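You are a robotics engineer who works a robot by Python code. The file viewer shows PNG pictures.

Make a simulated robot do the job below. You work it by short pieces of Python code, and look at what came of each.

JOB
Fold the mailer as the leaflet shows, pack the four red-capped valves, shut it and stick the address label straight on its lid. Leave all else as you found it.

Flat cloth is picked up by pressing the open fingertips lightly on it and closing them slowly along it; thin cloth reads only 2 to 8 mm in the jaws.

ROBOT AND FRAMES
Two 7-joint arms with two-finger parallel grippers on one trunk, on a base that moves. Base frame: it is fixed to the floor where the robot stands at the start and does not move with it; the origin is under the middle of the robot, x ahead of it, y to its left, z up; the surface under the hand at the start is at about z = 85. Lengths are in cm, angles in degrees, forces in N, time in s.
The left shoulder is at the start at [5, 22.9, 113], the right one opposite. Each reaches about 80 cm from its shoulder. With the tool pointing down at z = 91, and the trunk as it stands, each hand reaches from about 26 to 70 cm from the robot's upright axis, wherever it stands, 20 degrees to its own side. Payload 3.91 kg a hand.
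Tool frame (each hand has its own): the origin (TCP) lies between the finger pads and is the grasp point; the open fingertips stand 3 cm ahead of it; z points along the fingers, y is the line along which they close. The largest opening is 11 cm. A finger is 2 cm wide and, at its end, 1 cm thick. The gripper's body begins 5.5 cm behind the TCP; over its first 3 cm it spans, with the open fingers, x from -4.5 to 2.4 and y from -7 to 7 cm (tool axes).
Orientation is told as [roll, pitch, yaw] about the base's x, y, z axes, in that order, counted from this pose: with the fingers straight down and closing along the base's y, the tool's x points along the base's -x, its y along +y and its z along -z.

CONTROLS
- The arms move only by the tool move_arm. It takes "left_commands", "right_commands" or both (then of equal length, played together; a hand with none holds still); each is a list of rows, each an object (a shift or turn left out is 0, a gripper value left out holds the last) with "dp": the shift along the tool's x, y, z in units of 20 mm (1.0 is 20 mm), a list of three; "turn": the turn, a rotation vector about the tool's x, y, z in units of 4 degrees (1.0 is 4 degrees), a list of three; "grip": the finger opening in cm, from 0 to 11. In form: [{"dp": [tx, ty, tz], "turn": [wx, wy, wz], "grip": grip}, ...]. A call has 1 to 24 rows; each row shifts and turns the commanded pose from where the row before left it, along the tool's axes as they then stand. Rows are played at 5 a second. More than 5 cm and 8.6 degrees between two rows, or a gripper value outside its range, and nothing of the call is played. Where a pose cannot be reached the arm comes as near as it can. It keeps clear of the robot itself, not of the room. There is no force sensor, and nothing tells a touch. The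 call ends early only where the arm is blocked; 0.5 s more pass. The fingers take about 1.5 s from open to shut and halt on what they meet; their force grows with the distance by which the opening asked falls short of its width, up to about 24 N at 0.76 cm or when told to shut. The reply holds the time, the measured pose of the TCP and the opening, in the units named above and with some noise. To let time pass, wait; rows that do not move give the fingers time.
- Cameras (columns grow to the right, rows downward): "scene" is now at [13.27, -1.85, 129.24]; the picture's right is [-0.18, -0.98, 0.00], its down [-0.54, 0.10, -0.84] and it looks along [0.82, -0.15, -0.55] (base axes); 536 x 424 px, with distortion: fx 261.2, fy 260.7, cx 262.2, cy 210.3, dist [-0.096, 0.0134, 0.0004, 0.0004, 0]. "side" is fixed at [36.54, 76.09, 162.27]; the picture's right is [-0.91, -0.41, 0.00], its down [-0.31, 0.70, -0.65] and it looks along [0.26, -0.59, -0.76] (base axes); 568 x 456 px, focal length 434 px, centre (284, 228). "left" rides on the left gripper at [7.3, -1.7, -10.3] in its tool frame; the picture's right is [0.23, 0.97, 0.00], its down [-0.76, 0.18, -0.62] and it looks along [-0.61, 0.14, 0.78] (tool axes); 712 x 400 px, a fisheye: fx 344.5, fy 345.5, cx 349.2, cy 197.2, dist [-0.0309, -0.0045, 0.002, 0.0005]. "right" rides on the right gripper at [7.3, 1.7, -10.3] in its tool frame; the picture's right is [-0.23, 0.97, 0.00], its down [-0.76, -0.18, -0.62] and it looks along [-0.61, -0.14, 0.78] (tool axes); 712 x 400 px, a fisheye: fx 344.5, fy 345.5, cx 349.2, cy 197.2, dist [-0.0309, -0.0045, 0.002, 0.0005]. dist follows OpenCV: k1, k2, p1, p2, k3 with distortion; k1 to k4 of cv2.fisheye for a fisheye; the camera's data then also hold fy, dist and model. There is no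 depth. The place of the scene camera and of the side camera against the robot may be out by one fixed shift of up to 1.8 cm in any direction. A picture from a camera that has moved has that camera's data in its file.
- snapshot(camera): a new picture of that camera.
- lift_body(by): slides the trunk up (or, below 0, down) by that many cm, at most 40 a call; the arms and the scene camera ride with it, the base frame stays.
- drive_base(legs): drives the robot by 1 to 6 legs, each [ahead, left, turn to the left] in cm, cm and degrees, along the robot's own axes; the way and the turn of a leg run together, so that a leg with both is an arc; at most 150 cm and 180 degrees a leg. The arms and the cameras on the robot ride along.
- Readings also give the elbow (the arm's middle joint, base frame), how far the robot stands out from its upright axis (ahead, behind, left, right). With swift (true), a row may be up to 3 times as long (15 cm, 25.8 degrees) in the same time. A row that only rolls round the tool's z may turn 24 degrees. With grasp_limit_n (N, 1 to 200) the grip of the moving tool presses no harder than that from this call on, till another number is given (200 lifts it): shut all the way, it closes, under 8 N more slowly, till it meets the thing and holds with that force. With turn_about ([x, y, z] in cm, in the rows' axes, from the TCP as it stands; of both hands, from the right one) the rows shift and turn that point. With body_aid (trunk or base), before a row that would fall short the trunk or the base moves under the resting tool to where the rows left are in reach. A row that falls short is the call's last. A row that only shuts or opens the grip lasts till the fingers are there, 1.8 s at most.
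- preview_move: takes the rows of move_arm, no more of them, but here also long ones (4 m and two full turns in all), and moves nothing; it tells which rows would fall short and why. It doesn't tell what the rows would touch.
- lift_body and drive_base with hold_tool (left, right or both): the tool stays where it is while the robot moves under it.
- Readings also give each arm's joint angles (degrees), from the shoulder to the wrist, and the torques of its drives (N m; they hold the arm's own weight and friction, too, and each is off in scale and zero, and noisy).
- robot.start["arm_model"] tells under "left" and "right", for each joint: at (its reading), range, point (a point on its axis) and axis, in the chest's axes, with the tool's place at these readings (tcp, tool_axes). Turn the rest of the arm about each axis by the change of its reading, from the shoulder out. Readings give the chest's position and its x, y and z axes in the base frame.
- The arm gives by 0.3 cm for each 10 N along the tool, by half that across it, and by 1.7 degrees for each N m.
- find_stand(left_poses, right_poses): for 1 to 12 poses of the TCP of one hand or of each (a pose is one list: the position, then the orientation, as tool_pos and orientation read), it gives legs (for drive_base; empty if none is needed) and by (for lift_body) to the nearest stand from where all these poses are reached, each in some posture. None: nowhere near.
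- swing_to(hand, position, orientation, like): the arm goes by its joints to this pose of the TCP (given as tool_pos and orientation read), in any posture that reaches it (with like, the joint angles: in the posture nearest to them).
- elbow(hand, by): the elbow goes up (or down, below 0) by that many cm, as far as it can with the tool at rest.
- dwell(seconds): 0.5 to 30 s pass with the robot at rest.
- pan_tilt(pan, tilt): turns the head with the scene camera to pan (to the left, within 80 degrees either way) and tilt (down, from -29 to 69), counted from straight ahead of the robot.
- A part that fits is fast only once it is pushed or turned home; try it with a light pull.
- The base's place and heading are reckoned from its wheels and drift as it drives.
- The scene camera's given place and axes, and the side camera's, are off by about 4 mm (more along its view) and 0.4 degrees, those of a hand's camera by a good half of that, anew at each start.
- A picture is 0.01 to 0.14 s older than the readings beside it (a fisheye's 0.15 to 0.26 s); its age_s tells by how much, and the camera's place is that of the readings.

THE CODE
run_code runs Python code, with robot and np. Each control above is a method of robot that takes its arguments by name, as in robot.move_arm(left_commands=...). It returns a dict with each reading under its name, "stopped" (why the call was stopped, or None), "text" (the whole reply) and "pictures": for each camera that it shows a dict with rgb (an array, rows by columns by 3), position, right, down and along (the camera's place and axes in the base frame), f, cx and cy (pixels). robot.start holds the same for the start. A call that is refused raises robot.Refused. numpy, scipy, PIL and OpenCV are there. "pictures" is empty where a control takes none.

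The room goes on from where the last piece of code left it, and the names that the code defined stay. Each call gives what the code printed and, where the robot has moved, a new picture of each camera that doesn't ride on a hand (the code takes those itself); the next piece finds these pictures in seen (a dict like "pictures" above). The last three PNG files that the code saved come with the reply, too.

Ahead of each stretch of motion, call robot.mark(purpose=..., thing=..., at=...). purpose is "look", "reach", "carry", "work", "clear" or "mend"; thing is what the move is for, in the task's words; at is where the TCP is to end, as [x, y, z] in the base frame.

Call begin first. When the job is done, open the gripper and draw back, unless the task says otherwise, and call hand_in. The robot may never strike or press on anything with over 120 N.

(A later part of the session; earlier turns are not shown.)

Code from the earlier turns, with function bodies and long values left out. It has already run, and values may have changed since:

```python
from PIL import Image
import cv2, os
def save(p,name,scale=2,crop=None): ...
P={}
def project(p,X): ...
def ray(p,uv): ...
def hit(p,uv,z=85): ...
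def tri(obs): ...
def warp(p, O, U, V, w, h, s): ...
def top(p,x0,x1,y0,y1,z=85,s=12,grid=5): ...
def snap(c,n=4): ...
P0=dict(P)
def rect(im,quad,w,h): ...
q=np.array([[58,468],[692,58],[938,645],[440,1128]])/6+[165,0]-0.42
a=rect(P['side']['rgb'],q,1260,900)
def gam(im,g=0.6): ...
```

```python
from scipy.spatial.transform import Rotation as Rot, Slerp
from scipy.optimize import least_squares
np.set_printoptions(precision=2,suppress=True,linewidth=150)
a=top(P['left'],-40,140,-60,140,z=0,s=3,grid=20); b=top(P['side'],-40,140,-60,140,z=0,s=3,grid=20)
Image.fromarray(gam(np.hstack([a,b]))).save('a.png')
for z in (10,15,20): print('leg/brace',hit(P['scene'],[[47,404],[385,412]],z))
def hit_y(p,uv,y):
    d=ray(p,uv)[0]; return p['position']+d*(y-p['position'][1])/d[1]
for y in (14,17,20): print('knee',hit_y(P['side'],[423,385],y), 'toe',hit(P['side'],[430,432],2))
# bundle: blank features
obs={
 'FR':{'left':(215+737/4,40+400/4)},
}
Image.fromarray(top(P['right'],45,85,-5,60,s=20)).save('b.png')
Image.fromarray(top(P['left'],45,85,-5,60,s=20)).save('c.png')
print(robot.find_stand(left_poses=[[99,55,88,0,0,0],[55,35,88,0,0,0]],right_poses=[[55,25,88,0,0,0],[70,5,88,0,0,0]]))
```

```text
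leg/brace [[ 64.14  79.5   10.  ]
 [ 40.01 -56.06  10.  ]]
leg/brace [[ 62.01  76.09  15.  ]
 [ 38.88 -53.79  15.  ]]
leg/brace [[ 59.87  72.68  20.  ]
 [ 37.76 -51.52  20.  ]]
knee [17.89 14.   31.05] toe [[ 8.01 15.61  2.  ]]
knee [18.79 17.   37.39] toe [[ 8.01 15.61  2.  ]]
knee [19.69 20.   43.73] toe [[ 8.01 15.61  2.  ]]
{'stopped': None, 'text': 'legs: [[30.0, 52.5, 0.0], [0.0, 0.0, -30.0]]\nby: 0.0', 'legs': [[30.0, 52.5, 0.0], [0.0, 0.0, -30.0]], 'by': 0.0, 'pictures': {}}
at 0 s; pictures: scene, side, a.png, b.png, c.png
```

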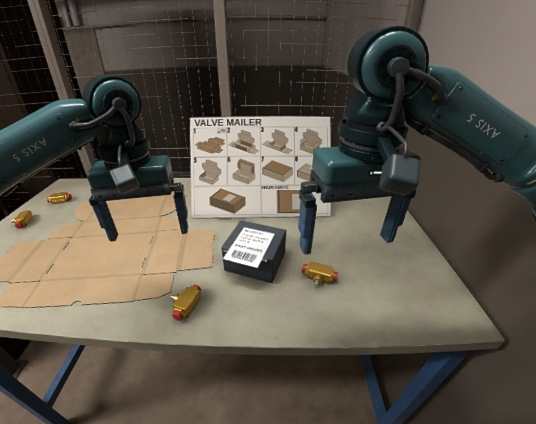

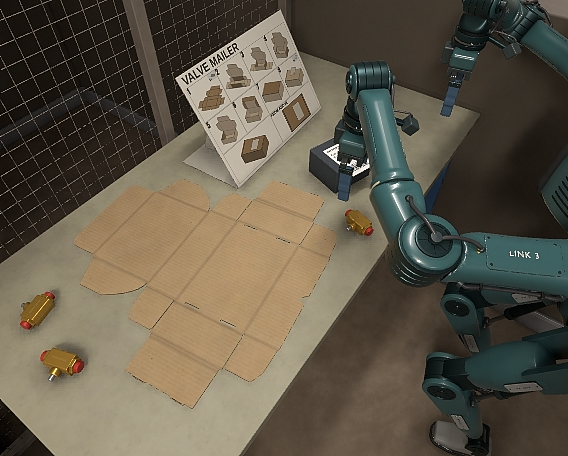

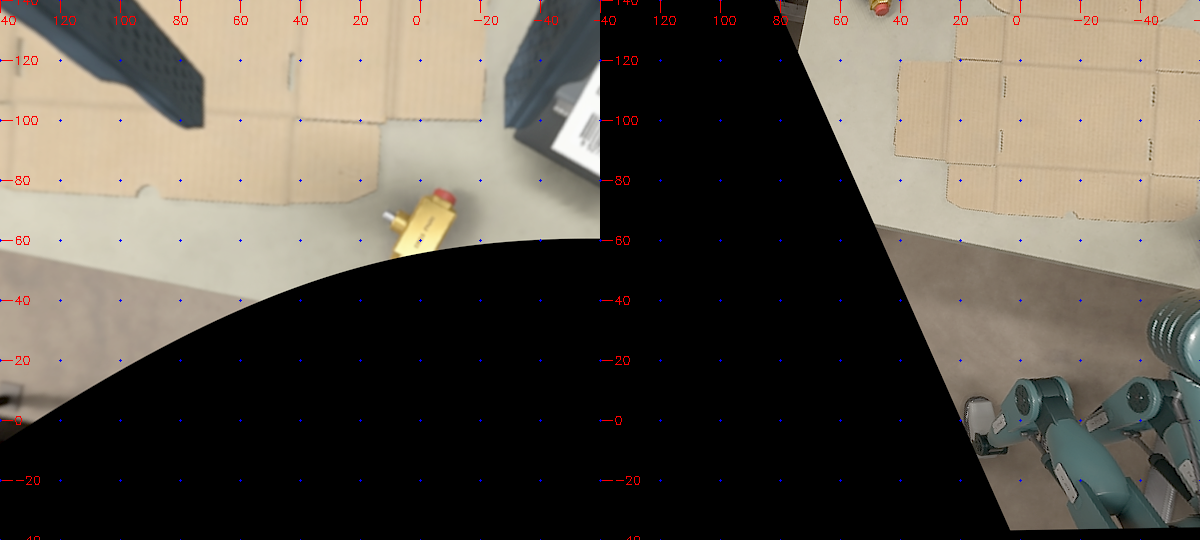

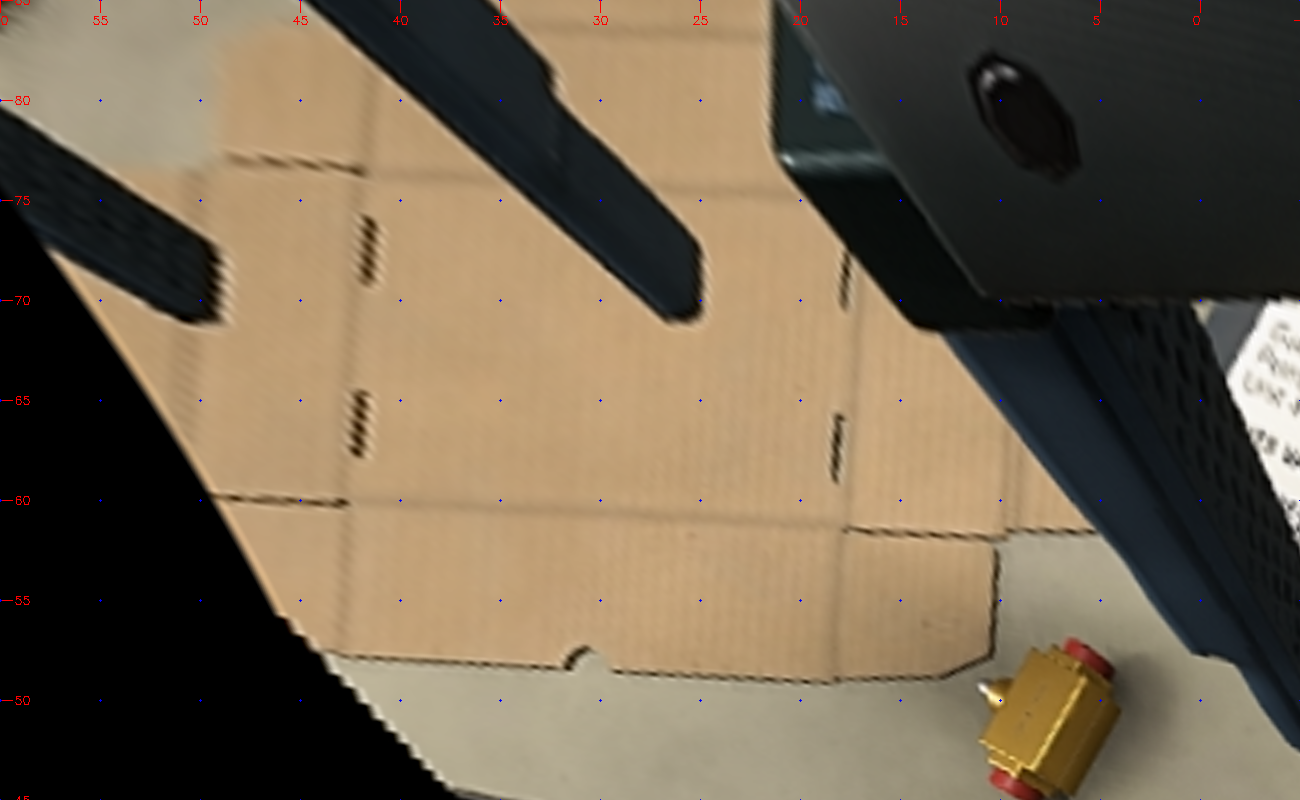

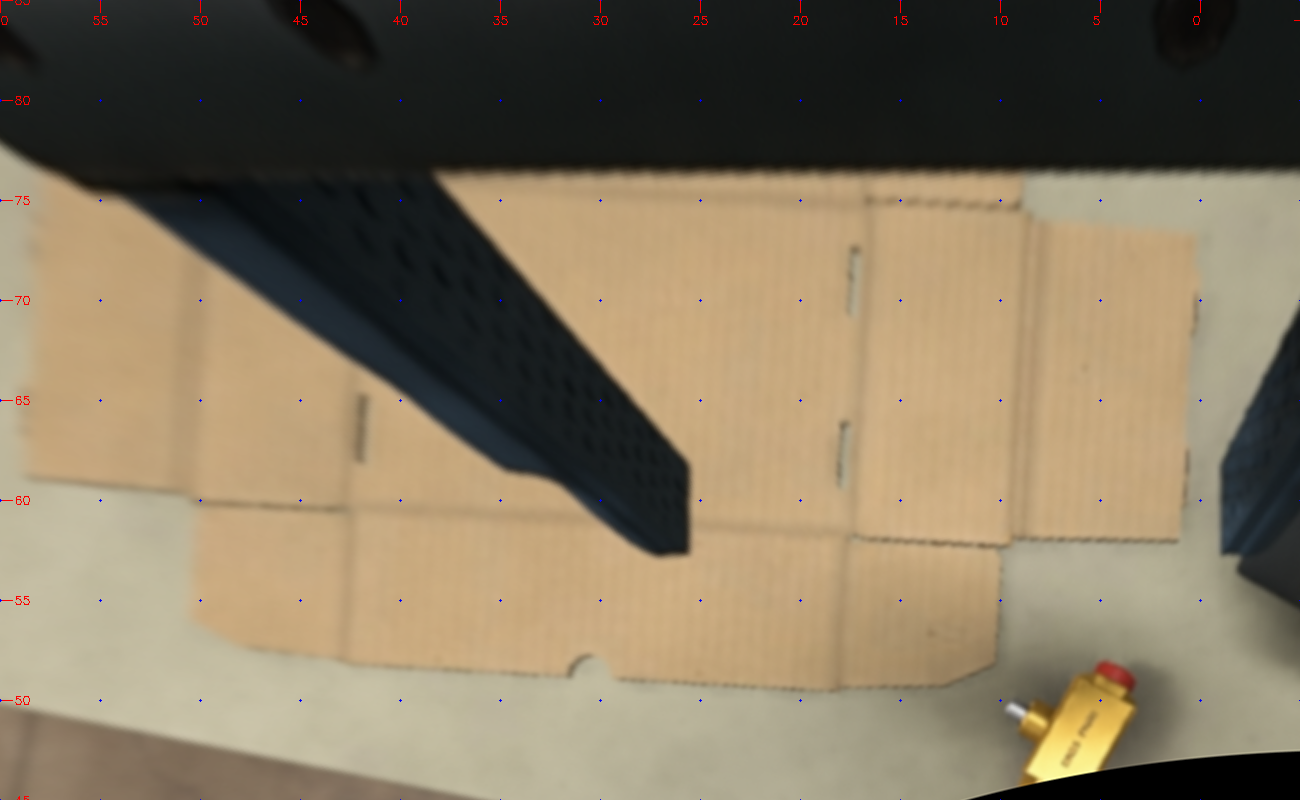

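```python
robot.mark(purpose='reach',thing='the mailer blank',at=[73.5,40,105.5])
r=robot.drive_base(legs=[[22.0,32.9,-3.0]])
print(r['text'])
r=robot.pan_tilt(pan=0,tilt=48)
print(r['text'])
for c in ['scene','side','left','right']:
    P[c]=snap(c,4)
P1=dict(P)
save(P['left'],'a.png',2);save(P['right'],'b.png',2);save(P['scene'],'c.png',2)
```

```text
t: 3.5
left_tool_pos: [73.42, 39.89, 105.64]
left_orientation: [0.1, 0.0, -2.9]
left_finger_gap: 11.0
left_joint angles: [94.2, 24.7, -74.8, 83.5, -88.0, 107.2, -120.4]
left_joint torques: [13.25, 0.13, 5.47, -0.37, -0.07, -0.15, 0.0]
left_elbow: [58.35, 64.4, 115.45]
right_tool_pos: [59.19, 11.41, 109.9]
right_orientation: [-0.1, -0.1, -2.9]
right_finger_gap: 11.0
right_joint angles: [94.3, 46.3, -63.4, 115.2, -73.5, 115.2, -106.7]
right_joint torques: [11.06, -0.11, 4.87, -0.57, 0.01, 0.04, -0.12]
right_elbow: [48.33, -12.95, 115.67]
trunk travel left (down, up): [-35.0, 15.3]
robot x, y, heading: [22.68, 32.2, -2.7]
stands out: [54.7, 29.5, 41.0, 50.9]
chest position: [23.07, 32.17, 113.0]
chest axes: [[0.9987, -0.0512, 0.0001], [0.0512, 0.9987, 0.0001], [-0.0001, -0.0001, 1.0]]
head pan, tilt: [-10.2, 33.2]
t: 4.7
left_tool_pos: [73.45, 39.91, 105.63]
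left_orientation: [0.1, 0.0, -2.9]
left_finger_gap: 11.0
left_joint angles: [94.2, 24.7, -74.8, 83.5, -88.0, 107.2, -120.4]
left_joint torques: [13.35, 0.58, 5.56, -0.19, -0.02, -0.15, -0.07]
left_elbow: [58.54, 64.5, 115.68]
right_tool_pos: [59.22, 11.43, 109.89]
right_orientation: [-0.1, -0.1, -2.9]
right_finger_gap: 11.0
right_joint angles: [94.3, 46.3, -63.4, 115.2, -73.5, 115.2, -106.7]
right_joint torques: [10.98, -0.62, 4.71, -0.64, -0.02, 0.05, -0.15]
right_elbow: [48.33, -12.95, 115.67]
trunk travel left (down, up): [-35.0, 15.3]
robot x, y, heading: [22.7, 32.22, -2.7]
stands out: [54.7, 29.5, 41.0, 50.9]
chest position: [23.1, 32.2, 113.0]
chest axes: [[0.9987, -0.0512, 0.0], [0.0512, 0.9987, 0.0], [0.0, 0.0, 1.0]]
head pan, tilt: [0.0, 48.1]
at 5 s; pictures: scene, side, a.png, b.png, c.png
```

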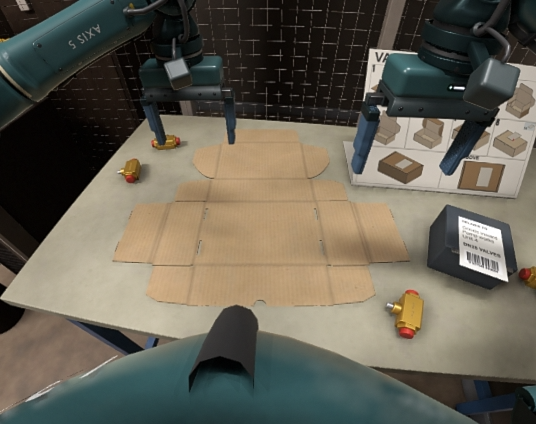

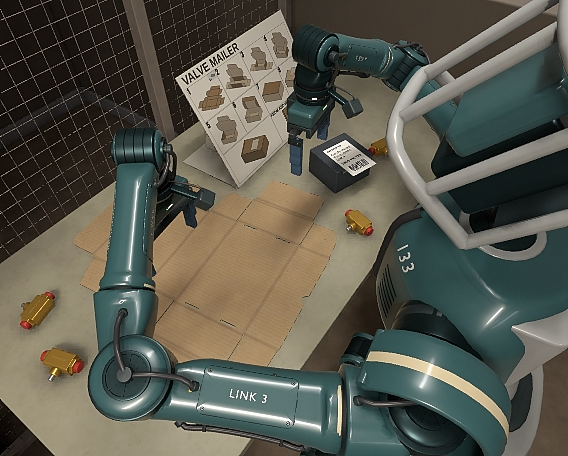

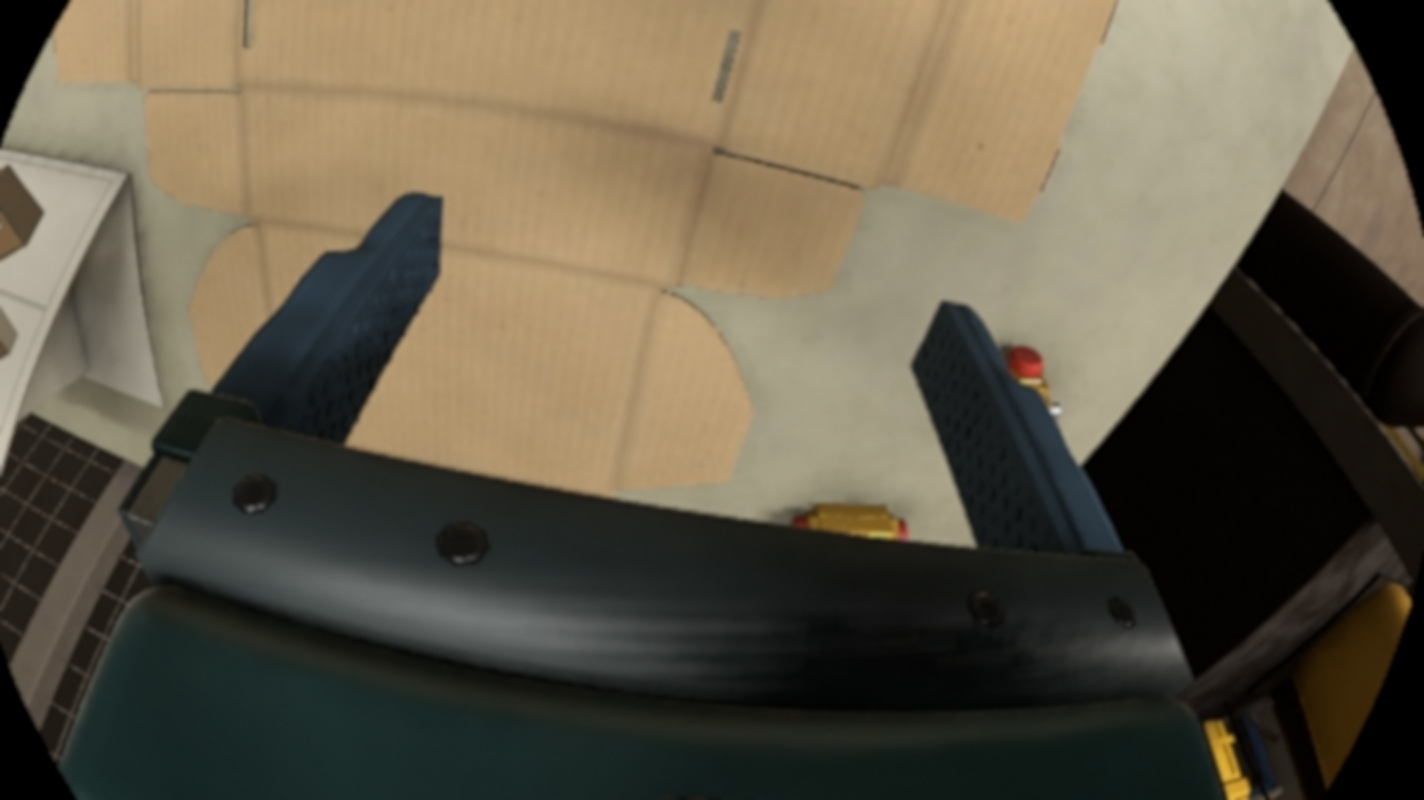

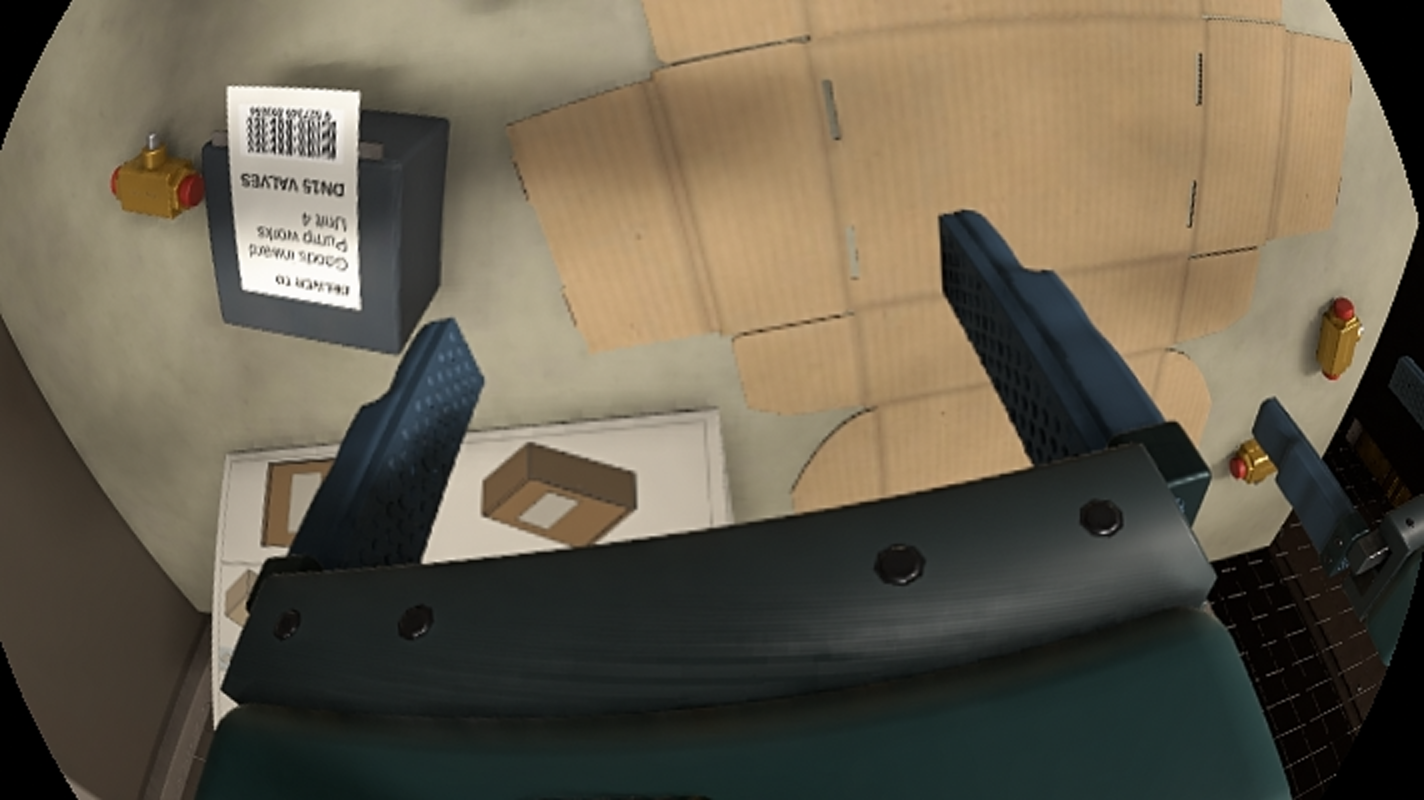

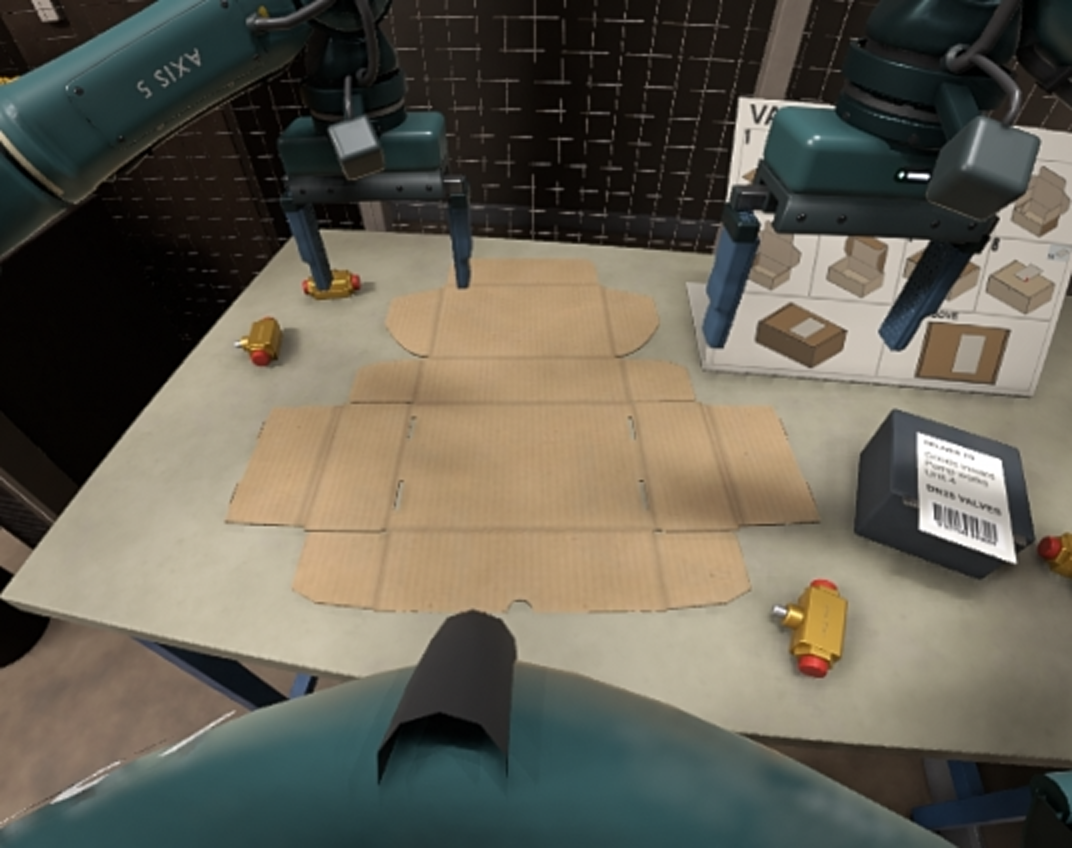

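```python
def Rz(a): return Rot.from_euler('z',a,degrees=True).as_matrix()
def Ry(a): return Rot.from_euler('y',a,degrees=True).as_matrix()
def Rx(a): return Rot.from_euler('x',a,degrees=True).as_matrix()
BO=np.array([67.2,29.8,85.0]); BY=-3.0
def B(p): return BO+np.asarray(p,float)@Rz(BY).T
def iB(p): return (np.asarray(p,float)-BO)@Rz(BY)
def topB(p,x0,x1,y0,y1,z=0.3,s=20,grid=2):
    R=Rz(BY)
    im=warp(p,B([x1,y1,z]),-R[:,1],-R[:,0],y1-y0,x1-x0,s).copy()
    if grid:
        for x in np.arange(np.ceil(x0/grid)*grid,x1+.01,grid):
            r=int(round((x1-x)*s)); cv2.putText(im,'%g'%x,(2,r+4),0,0.4,(255,0,0),1)
            for y in np.arange(np.ceil(y0/grid)*grid,y1+.01,grid):
                c=int(round((y1-y)*s)); cv2.circle(im,(c,r),1,(0,0,255),-1)
        for y in np.arange(np.ceil(y0/grid)*grid,y1+.01,grid):
            c=int(round((y1-y)*s)); cv2.putText(im,'%g'%y,(c-8,12),0,0.4,(255,0,0),1)
    return im
for c,n in zip(['left','right','scene'],'abc'):
    Image.fromarray(topB(P[c],-18,40,-32,32)).save(n+'.png')
```

```text
at 5 s; pictures: a.png, b.png, c.png
```

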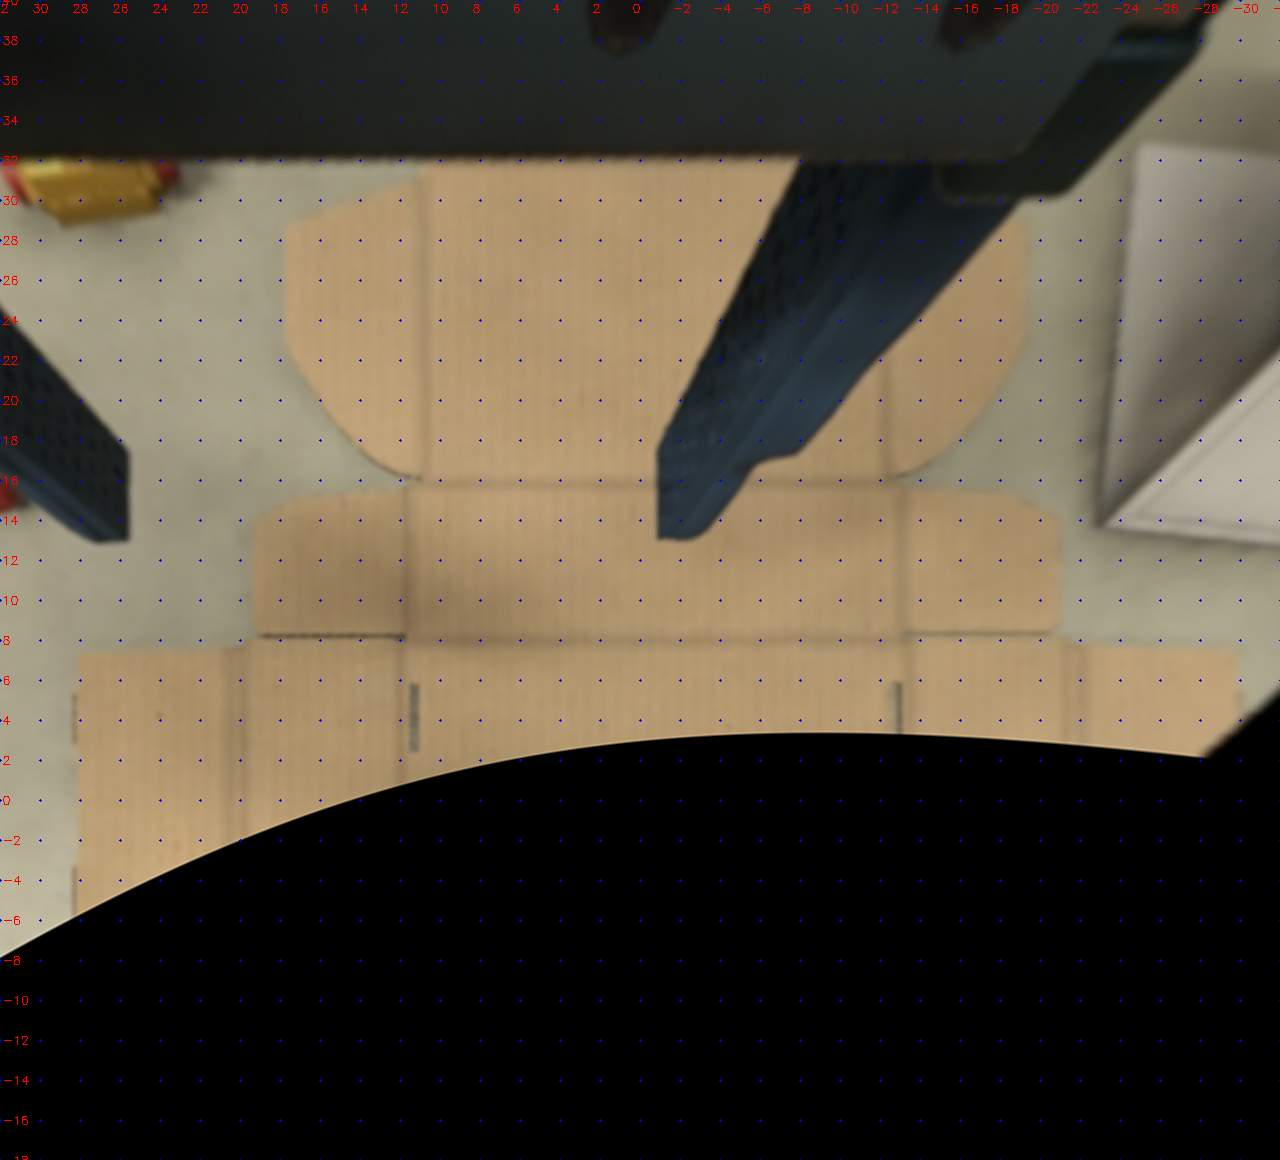

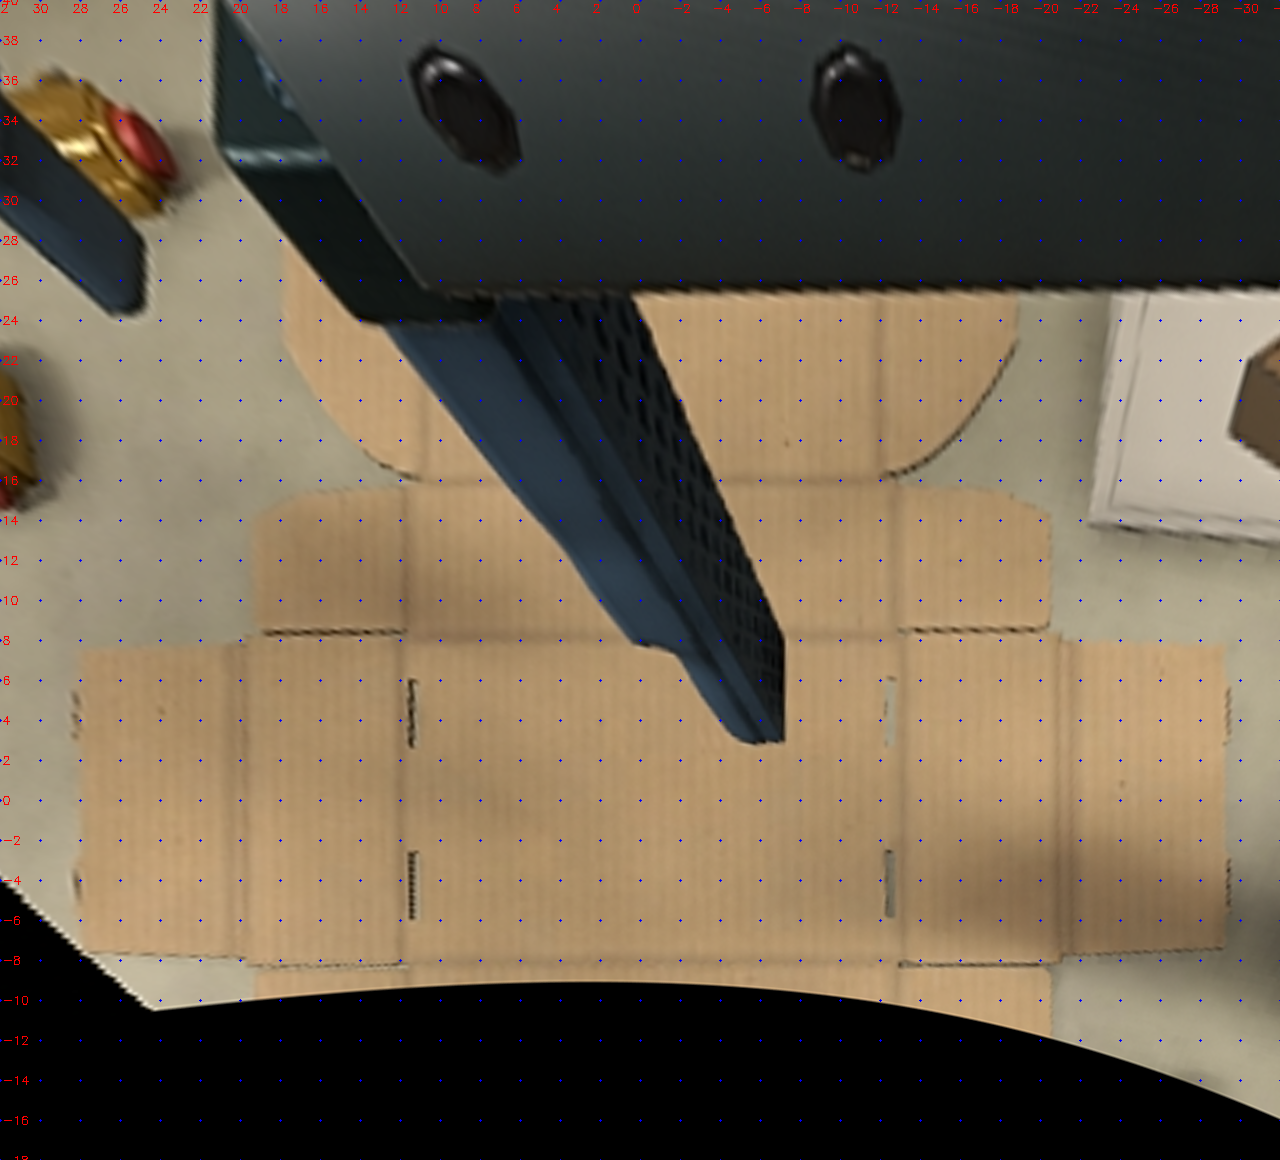

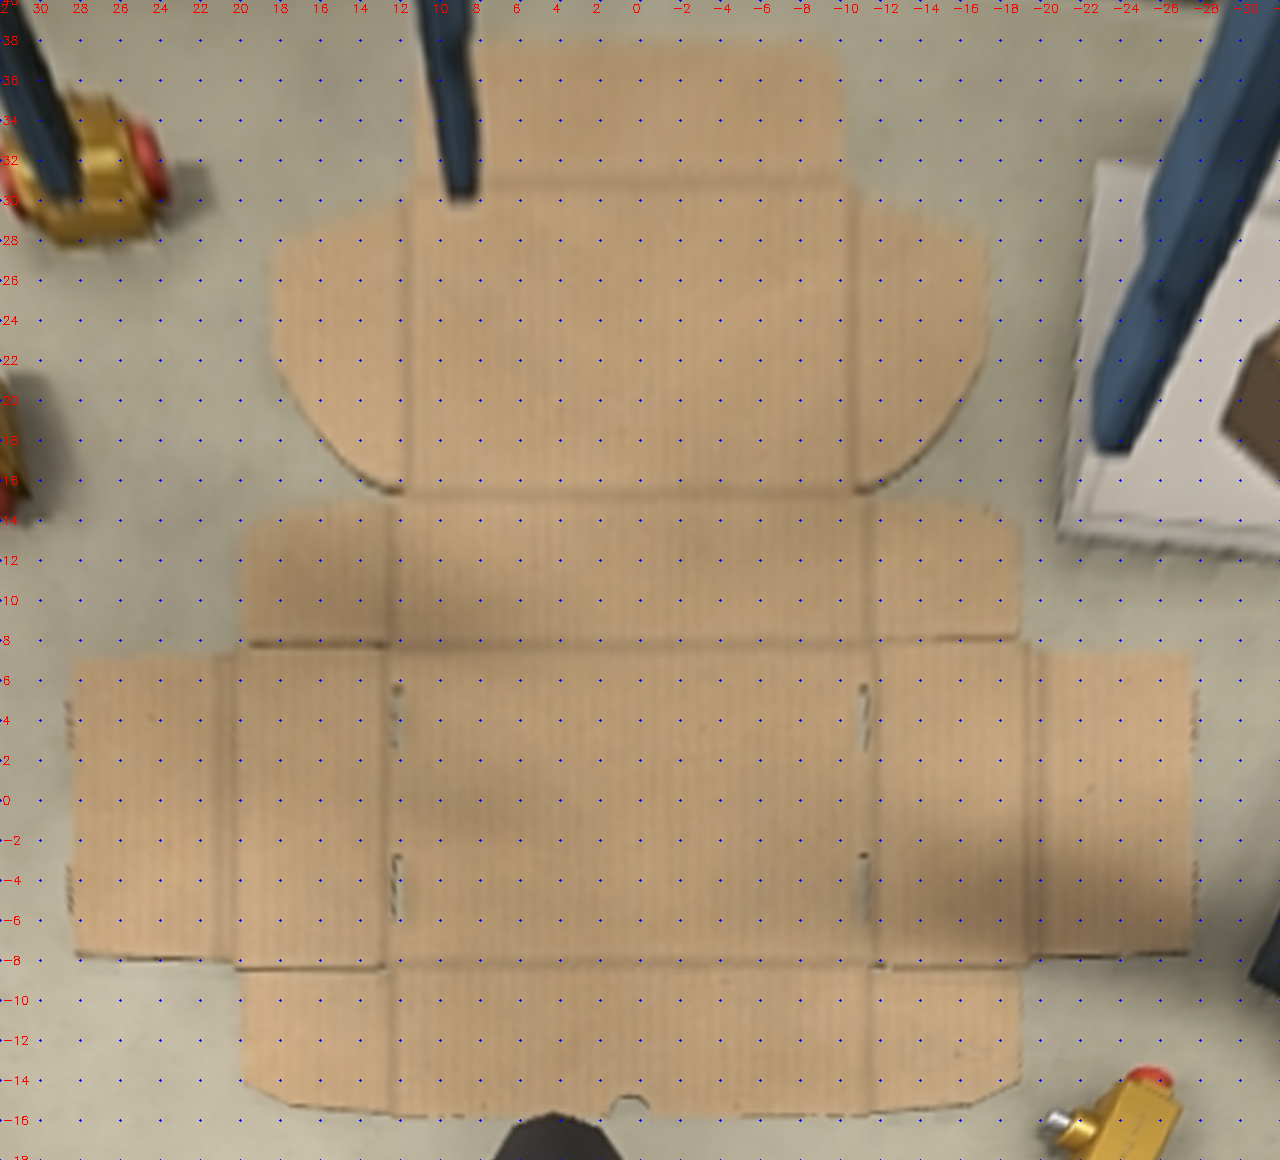

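```python
def fromB(p,c,r): return project(p,B([40-r/20,32-c/20,0.3]))
def fromT(p,c,r,x1,y1,s): return project(p,[x1-r/s,y1-c/s,85])
O=[]
def add(view,p,f,d):
    for k,(c,r) in d.items(): O.append((view,k,f(p,c,r)))
add('L1',P1['left'],fromB,dict(sBL=(414,718),cBL=(405,636),cBR=(902,633),lL=(424,484),lR=(888,484),wBL=(77,653),wBR=(1238,650),pL=(159,715)))
add('R1',P1['right'],fromB,dict(sBL=(414,713),sFL=(414,885),sBR=(890,711),sFR=(890,883),cBL=(405,632),cBR=(897,630),cFL=(407,967),cFR=(898,965),lL=(424,481),lR=(882,481),wBL=(81,648),wBR=(1224,646),wFR=(1225,948),pL=(162,711),pR=(1122,784)))
add('S1',P1['scene'],fromB,dict(sBL=(397,716),sFL=(396,888),sBR=(865,716),sFR=(864,887),cBL=(388,645),cFL=(387,969),cFR=(870,966),lL=(408,494),lR=(855,492),wBL=(75,658),wFL=(74,953),wBR=(1192,654),wFR=(1192,953),pL=(152,717),pR=(1090,790),notch=(630,1096),pE=(959,1054),tL=(412,184),tR=(848,182),eFL=(391,1114),eFR=(867,1114)))
f0=lambda p,c,r:fromT(p,c,r,85,60,20)
add('L0',P0['left'],f0,dict(sFL=(362,428),sFR=(843,455),sBR=(854,281),cFL=(346,510),cFR=(849,537),cBR=(865,201),wBR=(1196,236),wFR=(1179,540),wFL=(27,476),pR=(1085,368),pE=(931,633),notch=(592,655),eFR=(837,689),eFL=(346,661)))
add('R0',P0['right'],f0,dict(sBL=(368,251),sFL=(358,424),sFR=(838,447),sBR=(847,275),cFL=(348,503),cFR=(845,529),cBL=(365,171),pE=(929,623),notch=(589,647),eFR=(834,681)))
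add('D',P0['side'],lambda p,c,r:fromT(p,c,r,95,70,14),dict(sBL=(388,320),sFL=(380,441),sBR=(718,340),sFR=(711,461),pL=(210,308),pR=(874,401),pE=(770,582),notch=(533,597),wBL=(156,264),wFL=(143,474),wBR=(952,311),wFR=(940,520),lL=(403,160),lR=(720,178),eFR=(707,622),eFL=(366,602)))
V={'L1':('left',P1),'R1':('right',P1),'S1':('scene',P1),'L0':('left',P0),'R0':('right',P0),'D':('side',P0)}
names=sorted({k for _,k,_ in O})
def corr(p,e):
    q=dict(p); A=np.array([p['right'],p['down'],p['along']]).T
    q['position']=p['position']+A@e[:3]
    A2=A@Rot.from_rotvec(np.radians(e[3:6])).as_matrix()
    q['right'],q['down'],q['along']=A2.T
    return q
cams=['left','right','scene','side']
def unpack(x):
    E={c:x[6*i:6*i+6] for i,c in enumerate(cams)}
    return E,x[24:27],x[27:30],x[30],x[31:].reshape(-1,2)
def res(x):
    E,sh,odo,z,pts=unpack(x); out=[]
    for v,k,uv in O:
        c,PP=V[v]; q=corr(PP[c],E[c]); X=np.r_[pts[names.index(k)],z]
        if c in('scene','side'): q['position']=q['position']+sh
        if PP is P0:
            X=(X-[67,30,0])@Rz(odo[2]).T+[67+odo[0],30+odo[1],0]
        out+=list((project(q,X)-uv)/0.5)
    for c in cams:
        s=[.2,.2,.3,.22,.22,.22] if c in('left','right') else [.35,.35,.6,.35,.35,.35]
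        out+=list(E[c]/s)
    out+=list(sh/1.0)+list(odo/[.4,.4,.4])
    return np.array(out)
x0=np.zeros(31+2*len(names)); x0[30]=85.3
for i,k in enumerate(names):
    v,_,uv=[o for o in O if o[1]==k][0]; x0[31+2*i:33+2*i]=hit(V[v][1][V[v][0]],uv,85.3)[0,:2]
s=least_squares(res,x0,loss='soft_l1')
E,sh,odo,zs,pts=unpack(s.x)
print(np.sqrt(np.mean(s.fun**2)),E,sh,odo,zs, 'sd z',np.sqrt(np.linalg.inv(s.jac.T@s.jac)[30,30]))
F={k:np.r_[pts[i],zs] for i,k in enumerate(names)}
cen=np.mean([F[k] for k in['sBL','sBR','sFL','sFR','cBL','cBR','cFL','cFR']],0)
d=F['wBL']-F['wBR']+F['wFL']-F['wFR']
BO=np.r_[cen[:2],85.0]; BY=np.degrees(np.arctan2(-d[0],d[1])); print(BO,BY)
for k in names: print(k,iB(F[k]))
```

```text
0.5996957139139916 {'left': array([-0.04, -0.08,  0.17, -0.39,  0.14,  0.11]), 'right': array([ 0.09,  0.04, -0.17,  0.08, -0.02,  0.05]), 'scene': array([ 0.13,  0.01, -0.5 , -0.09, -0.44,  0.08]), 'side': array([-0.09, -0.  ,  0.07,  0.01,  0.  , -0.09])} [-0.12 -1.32  0.72] [-0.06  0.11 -0.33] 85.47297004336976 sd z 0.30569856690243935
[67.19 29.31 85.  ] -2.957787522352616
cBL [ 8.31 12.32  0.47]
cBR [  8.38 -12.24   0.47]
cFL [-8.39 12.34  0.47]
cFR [ -8.31 -12.35   0.47]
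eFL [-15.82  12.09   0.47]
eFR [-15.8  -12.26   0.47]
lL [15.87 11.36  0.47]
lR [ 15.81 -11.53   0.47]
notch [-14.81  -0.08   0.47]
pE [-12.76 -16.76   0.47]
pL [ 4.44 24.5   0.47]
pR [  0.65 -23.49   0.47]
sBL [ 4.27 11.86  0.47]
sBR [  4.33 -11.92   0.47]
sFL [-4.31 11.89  0.47]
sFR [ -4.28 -11.9    0.47]
tL [31.63 11.19  0.47]
tR [ 31.58 -11.03   0.47]
wBL [ 7.52 28.55  0.47]
wBR [  7.52 -28.6    0.47]
wFL [-7.57 28.5   0.47]
wFR [ -7.57 -28.62   0.47]
at 5 s; pictures: none, as the robot has not moved
```

```python
R0=np.diag([-1.,1,-1])
def ori2R(o): return Rz(o[2])@Ry(o[1])@Rx(o[0])@R0
def R2ori(R): return Rot.from_matrix(R@R0.T).as_euler('xyz',degrees=True)
def fix(p,c):
    q=corr(p,E[c])
    if c in('scene','side'): q['position']=q['position']+sh
    return q
def look(cs=('scene','side','left','right'),n=3):
    for c in cs: P[c]=fix(snap(c,n),c)
    return P
CMD={}; LAST=r
def sync(r,hands=('left','right')):
    for h in hands:
        g=CMD[h][2] if h in CMD else r[h+'_finger_gap']
        CMD[h]=(np.array(r[h+'_tool_pos'],float),ori2R(r[h+'_orientation']),g)
sync(r)
def meas(h,r=None):
    r=r or LAST; return np.array(r[h+'_tool_pos'],float),ori2R(r[h+'_orientation']),r[h+'_finger_gap']
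def rows_of(start,path):
    p,R,g=start; rows=[]
    for q,Q,gg in path:
        rows.append(dict(dp=[float(v) for v in R.T@(q-p)/2],turn=[float(v) for v in np.degrees(Rot.from_matrix(R.T@Q).as_rotvec())/4],grip=float(np.clip(gg,0,11))))
        p,R=q,Q
    return rows
def report(r):
    print('t',r['t'],'stopped',r['stopped'],'chest z',r['chest position'][2])
    for h in('left','right'):
        p,R,g=meas(h,r); c=CMD[h]
        print(' ',h,'box',iB(p),'err',(p-c[0])@Rz(BY),'rot err',np.degrees(Rot.from_matrix(R@c[1].T).as_rotvec())@Rz(BY),'gap',g,'q',np.array(r[h+'_joint angles']).round(0),'elb',iB(r[h+'_elbow']).round(0))
def play(left=None,right=None,preview=False,quiet=False,**kw):
    global LAST
    paths={h:list(x) for h,x in(('left',left),('right',right)) if x}
    n=max(len(x) for x in paths.values())
    for h in paths: paths[h]+= [paths[h][-1]]*(n-len(paths[h]))
    if preview:
        idx=sorted(set(np.linspace(0,n-1,min(n,24)).round().astype(int)))
        a={h+'_commands':rows_of(CMD[h],[paths[h][i] for i in idx]) for h in paths}
        r=robot.preview_move(**a); print(r['text']); return r
    k=int(np.ceil(n/24)); m=int(np.ceil(n/k))
    for h in paths:
        for w in rows_of(CMD[h],paths[h]):
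            assert np.linalg.norm(w['dp'])*2<=5 and np.linalg.norm(w['turn'])*4<=8.6,(h,w)
    for i in range(0,n,m):
        a={h+'_commands':rows_of(CMD[h],paths[h][i:i+m]) for h in paths}
        r=robot.move_arm(**a,**kw); LAST=r
        for h in paths: CMD[h]=paths[h][i:i+m][-1]
        if r['stopped']:
            print('STOPPED in chunk',i,r['text']); break
    if not quiet: report(r)
    return r
def ease(n,mode='io'):
    t=np.arange(1,n+1)/n
    if mode=='l': return t
    a=0.25; v=lambda s:np.minimum(1,np.minimum(s/a+.15 if 'i' in mode else 1,(1-s)/a+.15 if 'o' in mode else 1))
    s=(np.arange(n)+.5)/n; c=np.cumsum(v(s)*np.ones(n)); return c/c[-1]
def line(a,b,n,mode='l'):
    sl=Slerp([0,1],Rot.from_matrix([a[1],b[1]]))
    return [(a[0]+(b[0]-a[0])*t,sl(min(t,1)).as_matrix(),a[2]+(b[2]-a[2])*t) for t in ease(n,mode)]
def flow(keys,v=3.0,w=7.0,mode='io',n=None,blend=2.5):
    # smooth path through/near key poses
    d=[max(np.linalg.norm(b[0]-a[0])/v,np.degrees(Rot.from_matrix(a[1].T@b[1]).magnitude())/w,abs(a[2]-b[2])/1.6,1e-3) for a,b in zip(keys,keys[1:])]
    T=np.r_[0,np.cumsum(d)]
    if n is None: n=int(np.ceil(T[-1]*(1.0 if mode=='l' else 1.2)))+ (0 if mode=='l' else 1)
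    sl=Slerp(T,Rot.from_matrix([k[1] for k in keys])); Pp=np.array([np.r_[k[0],k[2]] for k in keys]); out=[]
    for t in ease(n,mode)*T[-1]:
        t=min(t,T[-1]); hw=min(blend/v,t,T[-1]-t); ts=np.clip(t+np.linspace(-hw,hw,9),0,T[-1])
        q=np.array([np.interp(ts,T,Pp[:,j]).mean() for j in range(4)])
        out.append((q[:3],sl(ts).mean().as_matrix(),q[3]))
    return out
def pose(pt,Rb,g,loc=(0,0,0)):
    # tool point loc (tool frame) at box point pt; Rb tool axes in box frame
    R=Rz(BY)@Rb; return (B(pt)-R@np.array(loc,float),R,g)
def toolpt(h,loc,r=None):
    p,R,g=meas(h,r); return iB(p+R@np.array(loc,float))
# holder and flipper
RH=Rx(30)@R0
hold=lambda z,X=4,Y=-1.0: pose([X,Y,z],RH,0,(0,-1,3))
def RF(phi): return Ry(-phi)@Rz(90)@R0      # tool y = -X : near finger is +y
flip=lambda X,z,phi,g=11,Y=3.2: pose([X,Y,z],RF(phi),g,(0,g/2,3))
print(RF(10))
Lp=flow([CMD['left'],flip(-14,12,1.5,Y=8),flip(-16.5,2.0,1.5)],v=3.5)
Rp=flow([CMD['right'],pose([0,-8,12],Rx(20)@R0,2,(0,-1,3)),hold(1.6)],n=len(Lp))
print(len(Lp)); play(Lp,Rp,preview=True)
```

```text
[[-0.   -0.98  0.17]
 [-1.    0.    0.  ]
 [-0.   -0.17 -0.98]]
21
every row is in reach
at 5 s; pictures: scene, side
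```

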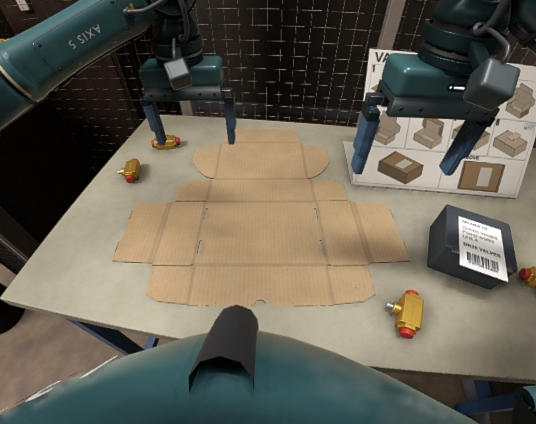

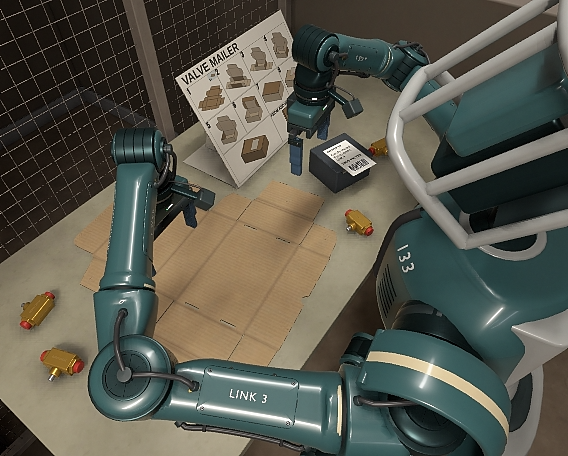

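```python
from scipy.spatial import cKDTree
def boxpts(x,y,z,st=0.7):
    a=[np.linspace(u[0],u[1],max(2,int(np.ceil((u[1]-u[0])/st))+1)) for u in(x,y,z)]
    G=np.stack(np.meshgrid(*a,indexing='ij'),-1); m=np.zeros(G.shape[:3],bool)
    m[[0,-1]]=1;m[:,[0,-1]]=1;m[:,:,[0,-1]]=1; return G[m]
def sph(c,r,n=150):
    i=np.arange(n)+.5; ph=np.arccos(1-2*i/n); th=np.pi*(1+5**.5)*i
    return np.array(c)+r*np.c_[np.cos(th)*np.sin(ph),np.sin(th)*np.sin(ph),np.cos(ph)]
_cyl=np.array([[4.2*np.cos(a),4.2*np.sin(a),z] for a in np.linspace(0,2*np.pi,24) for z in np.arange(-19,-11,1.)])
def handpts(h,ps,part='all'):
    p,R,g=ps; s=-1 if h=='left' else 1; o=[]
    if part in('all','fing'):
        o+=[boxpts((-1,1),(g/2,g/2+1),(0.5,3),.5),boxpts((-1,1),(-g/2-1,-g/2),(0.5,3),.5),boxpts((-1,1),(g/2,g/2+1.6),(-5.5,.5)),boxpts((-1,1),(-g/2-1.6,-g/2),(-5.5,.5))]
    if part in('all','body'):
        w=max(6,g/2+1.6)
        o+=[boxpts((-4.5,2.4),(-w,w),(-8.5,-5.5)),boxpts((-4.5,2.6),(-6,6),(-12,-8.5)),_cyl,sph((0,0,-19),5.5),sph((8.2,1.9*s,-11.5),3.0,80),boxpts((3,7),(s*1.2-1,s*1.2+1),(-15,-12))]
    return iB(np.vstack(o)@R.T+p)
# mailer model (box frame), fold angles in degrees
HZ=0.3
def hinge(pt,ax,a):
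    T=np.eye(4); R=Rot.from_rotvec(np.radians(a)*np.array(ax,float)).as_matrix(); T[:3,:3]=R; T[:3,3]=np.array(pt)-R@np.array(pt); return T
ANG=dict(F=0,Bk=0,eFL=0,eFR=0,eBL=0,eBR=0,sL=0,r1L=0,r2L=0,sR=0,r1R=0,r2R=0,lid=0,dL=0,dR=0,tuck=0)
def frames(A):
    T={'base':np.eye(4)}
    T['F']=hinge([-8.1,0,HZ],[0,1,0],A['F']); T['Bk']=hinge([8.1,0,HZ],[0,-1,0],A['Bk'])
    T['lid']=T['Bk']@hinge([15.85,0,HZ],[0,-1,0],A['lid']); T['tuck']=T['lid']@hinge([31.6,0,HZ],[0,-1,0],A['tuck'])
    for n,s in(('L',1),('R',-1)):
        ax=[s,0,0]
        T['eF'+n]=T['F']@hinge([0,12.15*s,HZ],ax,A['eF'+n]); T['eB'+n]=T['Bk']@hinge([0,12.15*s,HZ],ax,A['eB'+n])
        T['d'+n]=T['lid']@hinge([0,11.4*s,HZ],ax,A['d'+n])
        T['s'+n]=hinge([0,12.45*s,HZ],ax,A['s'+n]); T['r1'+n]=T['s'+n]@hinge([0,20.2*s,HZ],ax,A['r1'+n]); T['r2'+n]=T['r1'+n]@hinge([0,20.9*s,HZ],ax,A['r2'+n])
    return T
POLY={'base':[(-8.1,-12.45),(8.1,-12.45),(8.1,12.45),(-8.1,12.45)],'F':[(-15.8,-12.15),(-8.1,-12.15),(-8.1,12.15),(-15.8,12.15)],
 'Bk':[(15.85,-12.15),(8.1,-12.15),(8.1,12.15),(15.85,12.15)],'lid':[(15.85,-11.4),(31.6,-11.4),(31.6,11.4),(15.85,11.4)],
 'tuck':[(31.6,-11.1),(37.3,-10.9),(38.8,-9.4),(38.8,9.4),(37.3,10.9),(31.6,11.1)]}
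for n,s in(('L',1),('R',-1)):
    e=[(8.4,12.15),(8.4,19.9),(14.1,19.9),(15.3,17.3),(15.7,12.15)]
    POLY['eF'+n]=[(-x,y*s) for x,y in e]; POLY['eB'+n]=[(x,y*s) for x,y in e]
    POLY['d'+n]=[(x,y*s) for x,y in[(16.0,11.4),(16.5,13.2),(17.6,14.7),(19.8,16.6),(22.8,18.3),(28.6,18.3),(30.9,11.4)]]
    POLY['s'+n]=[(x,y*s) for x,y in[(-8.2,12.45),(-8.2,20.2),(8.2,20.2),(8.2,12.45)]]
    POLY['r1'+n]=[(x,y*s) for x,y in[(-7.85,20.2),(-7.85,20.9),(7.85,20.9),(7.85,20.2)]]
    POLY['r2'+n]=[(x,y*s) for x,y in[(-7.85,20.9),(-7.55,28.55),(7.55,28.55),(7.85,20.9)]]
from PIL import ImageDraw
def _fill(poly):
    P_=np.array(poly,np.float32); lo,hi=P_.min(0),P_.max(0)
    G=[(x,y) for x in np.linspace(lo[0],hi[0],int((hi[0]-lo[0])/.5)+2) for y in np.linspace(lo[1],hi[1],int((hi[1]-lo[1])/.5)+2) if cv2.pointPolygonTest(P_,(float(x),float(y)),True)>-.05]
    return np.array(G)
FILL={k:_fill(v) for k,v in POLY.items()}
def tf(T,xy,z=None):
    xy=np.atleast_2d(np.array(xy,float)); 
    if xy.shape[1]==2: xy=np.c_[xy,np.full(len(xy),HZ if z is None else z)]
    return xy@T[:3,:3].T+T[:3,3]
def overlay(p,A=None,scale=2,crop=None,col=(0,255,0),only=None,hands=False):
    A={**ANG,**(A or{})}; T=frames(A); im=p['rgb']; x0=y0=0
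    if crop: x0,y0,x1,y1=crop; im=im[y0:y1,x0:x1]
    im=cv2.resize(im,None,fx=scale,fy=scale,interpolation=cv2.INTER_CUBIC).copy()
    for k,poly in POLY.items():
        if only is not None and k not in only: continue
        Q=tf(T[k],poly); Q=np.vstack([np.linspace(a,b,8) for a,b in zip(Q,np.roll(Q,-1,0))])
        W=B(Q); ok=((W-p['position'])@p['along'])>0.3*np.linalg.norm(W-p['position'],axis=1)
        uv=(project(p,W)-[x0,y0]+.5)*scale-.5
        for i in range(len(uv)-1):
            if ok[i] and ok[i+1]: cv2.line(im,tuple((uv[i]*16).astype(int)),tuple((uv[i+1]*16).astype(int)),col,1,cv2.LINE_AA,4)
    return im
def out(im,name): Image.fromarray(im).save(name)
def clear(h,ps,A=None,part='body',skip=()):
    A={**ANG,**(A or{})}; T=frames(A); H=handpts(h,ps,part); t=cKDTree(H); best={}
    for k in POLY:
        if k in skip: continue
        best[k]=t.query(tf(T[k],FILL[k]))[0].min()
    k=min(best,key=best.get); return k,round(best[k],1),'zmin',round(H[:,2].min(),1)
def hh(l,r_): return round(cKDTree(handpts('left',l)).query(handpts('right',r_))[0].min(),1)
print([hh(a,b) for a,b in zip(Lp,Rp)])
for th,phi,rad,g in[(0,1.5,7.5,11),(45,20,7.4,11),(70,30,7.4,11),(90,30,6,7),(120,30,6,7)]:
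    f=flip(-8.1-rad*np.cos(np.radians(th)),0.2+rad*np.sin(np.radians(th)),phi,g)
    print(th,hh(f,hold(0.3)),clear('left',f,dict(F=th)),clear('right',hold(0.3),dict(F=th)))
```

```text
[np.float64(15.8), np.float64(15.3), np.float64(14.7), np.float64(13.9), np.float64(12.5), np.float64(10.8), np.float64(9.3), np.float64(7.9), np.float64(6.7), np.float64(5.8), np.float64(5.2), np.float64(4.8), np.float64(4.3), np.float64(3.9), np.float64(3.8), np.float64(2.8), np.float64(1.0), np.float64(0.2), np.float64(0.3), np.float64(0.4), np.float64(0.4)]
0 0.3 ('F', np.float64(8.4), 'zmin', np.float64(8.7)) ('base', np.float64(4.9), 'zmin', np.float64(5.2))
45 4.2 ('F', np.float64(8.1), 'zmin', np.float64(12.9)) ('base', np.float64(4.9), 'zmin', np.float64(5.2))
70 2.9 ('F', np.float64(8.1), 'zmin', np.float64(13.7)) ('base', np.float64(4.9), 'zmin', np.float64(5.2))
90 3.2 ('F', np.float64(6.9), 'zmin', np.float64(12.3)) ('F', np.float64(4.5), 'zmin', np.float64(5.2))
120 1.5 ('F', np.float64(7.6), 'zmin', np.float64(11.5)) ('F', np.float64(4.4), 'zmin', np.float64(5.2))
at 5 s; pictures: none, as the robot has not moved
```

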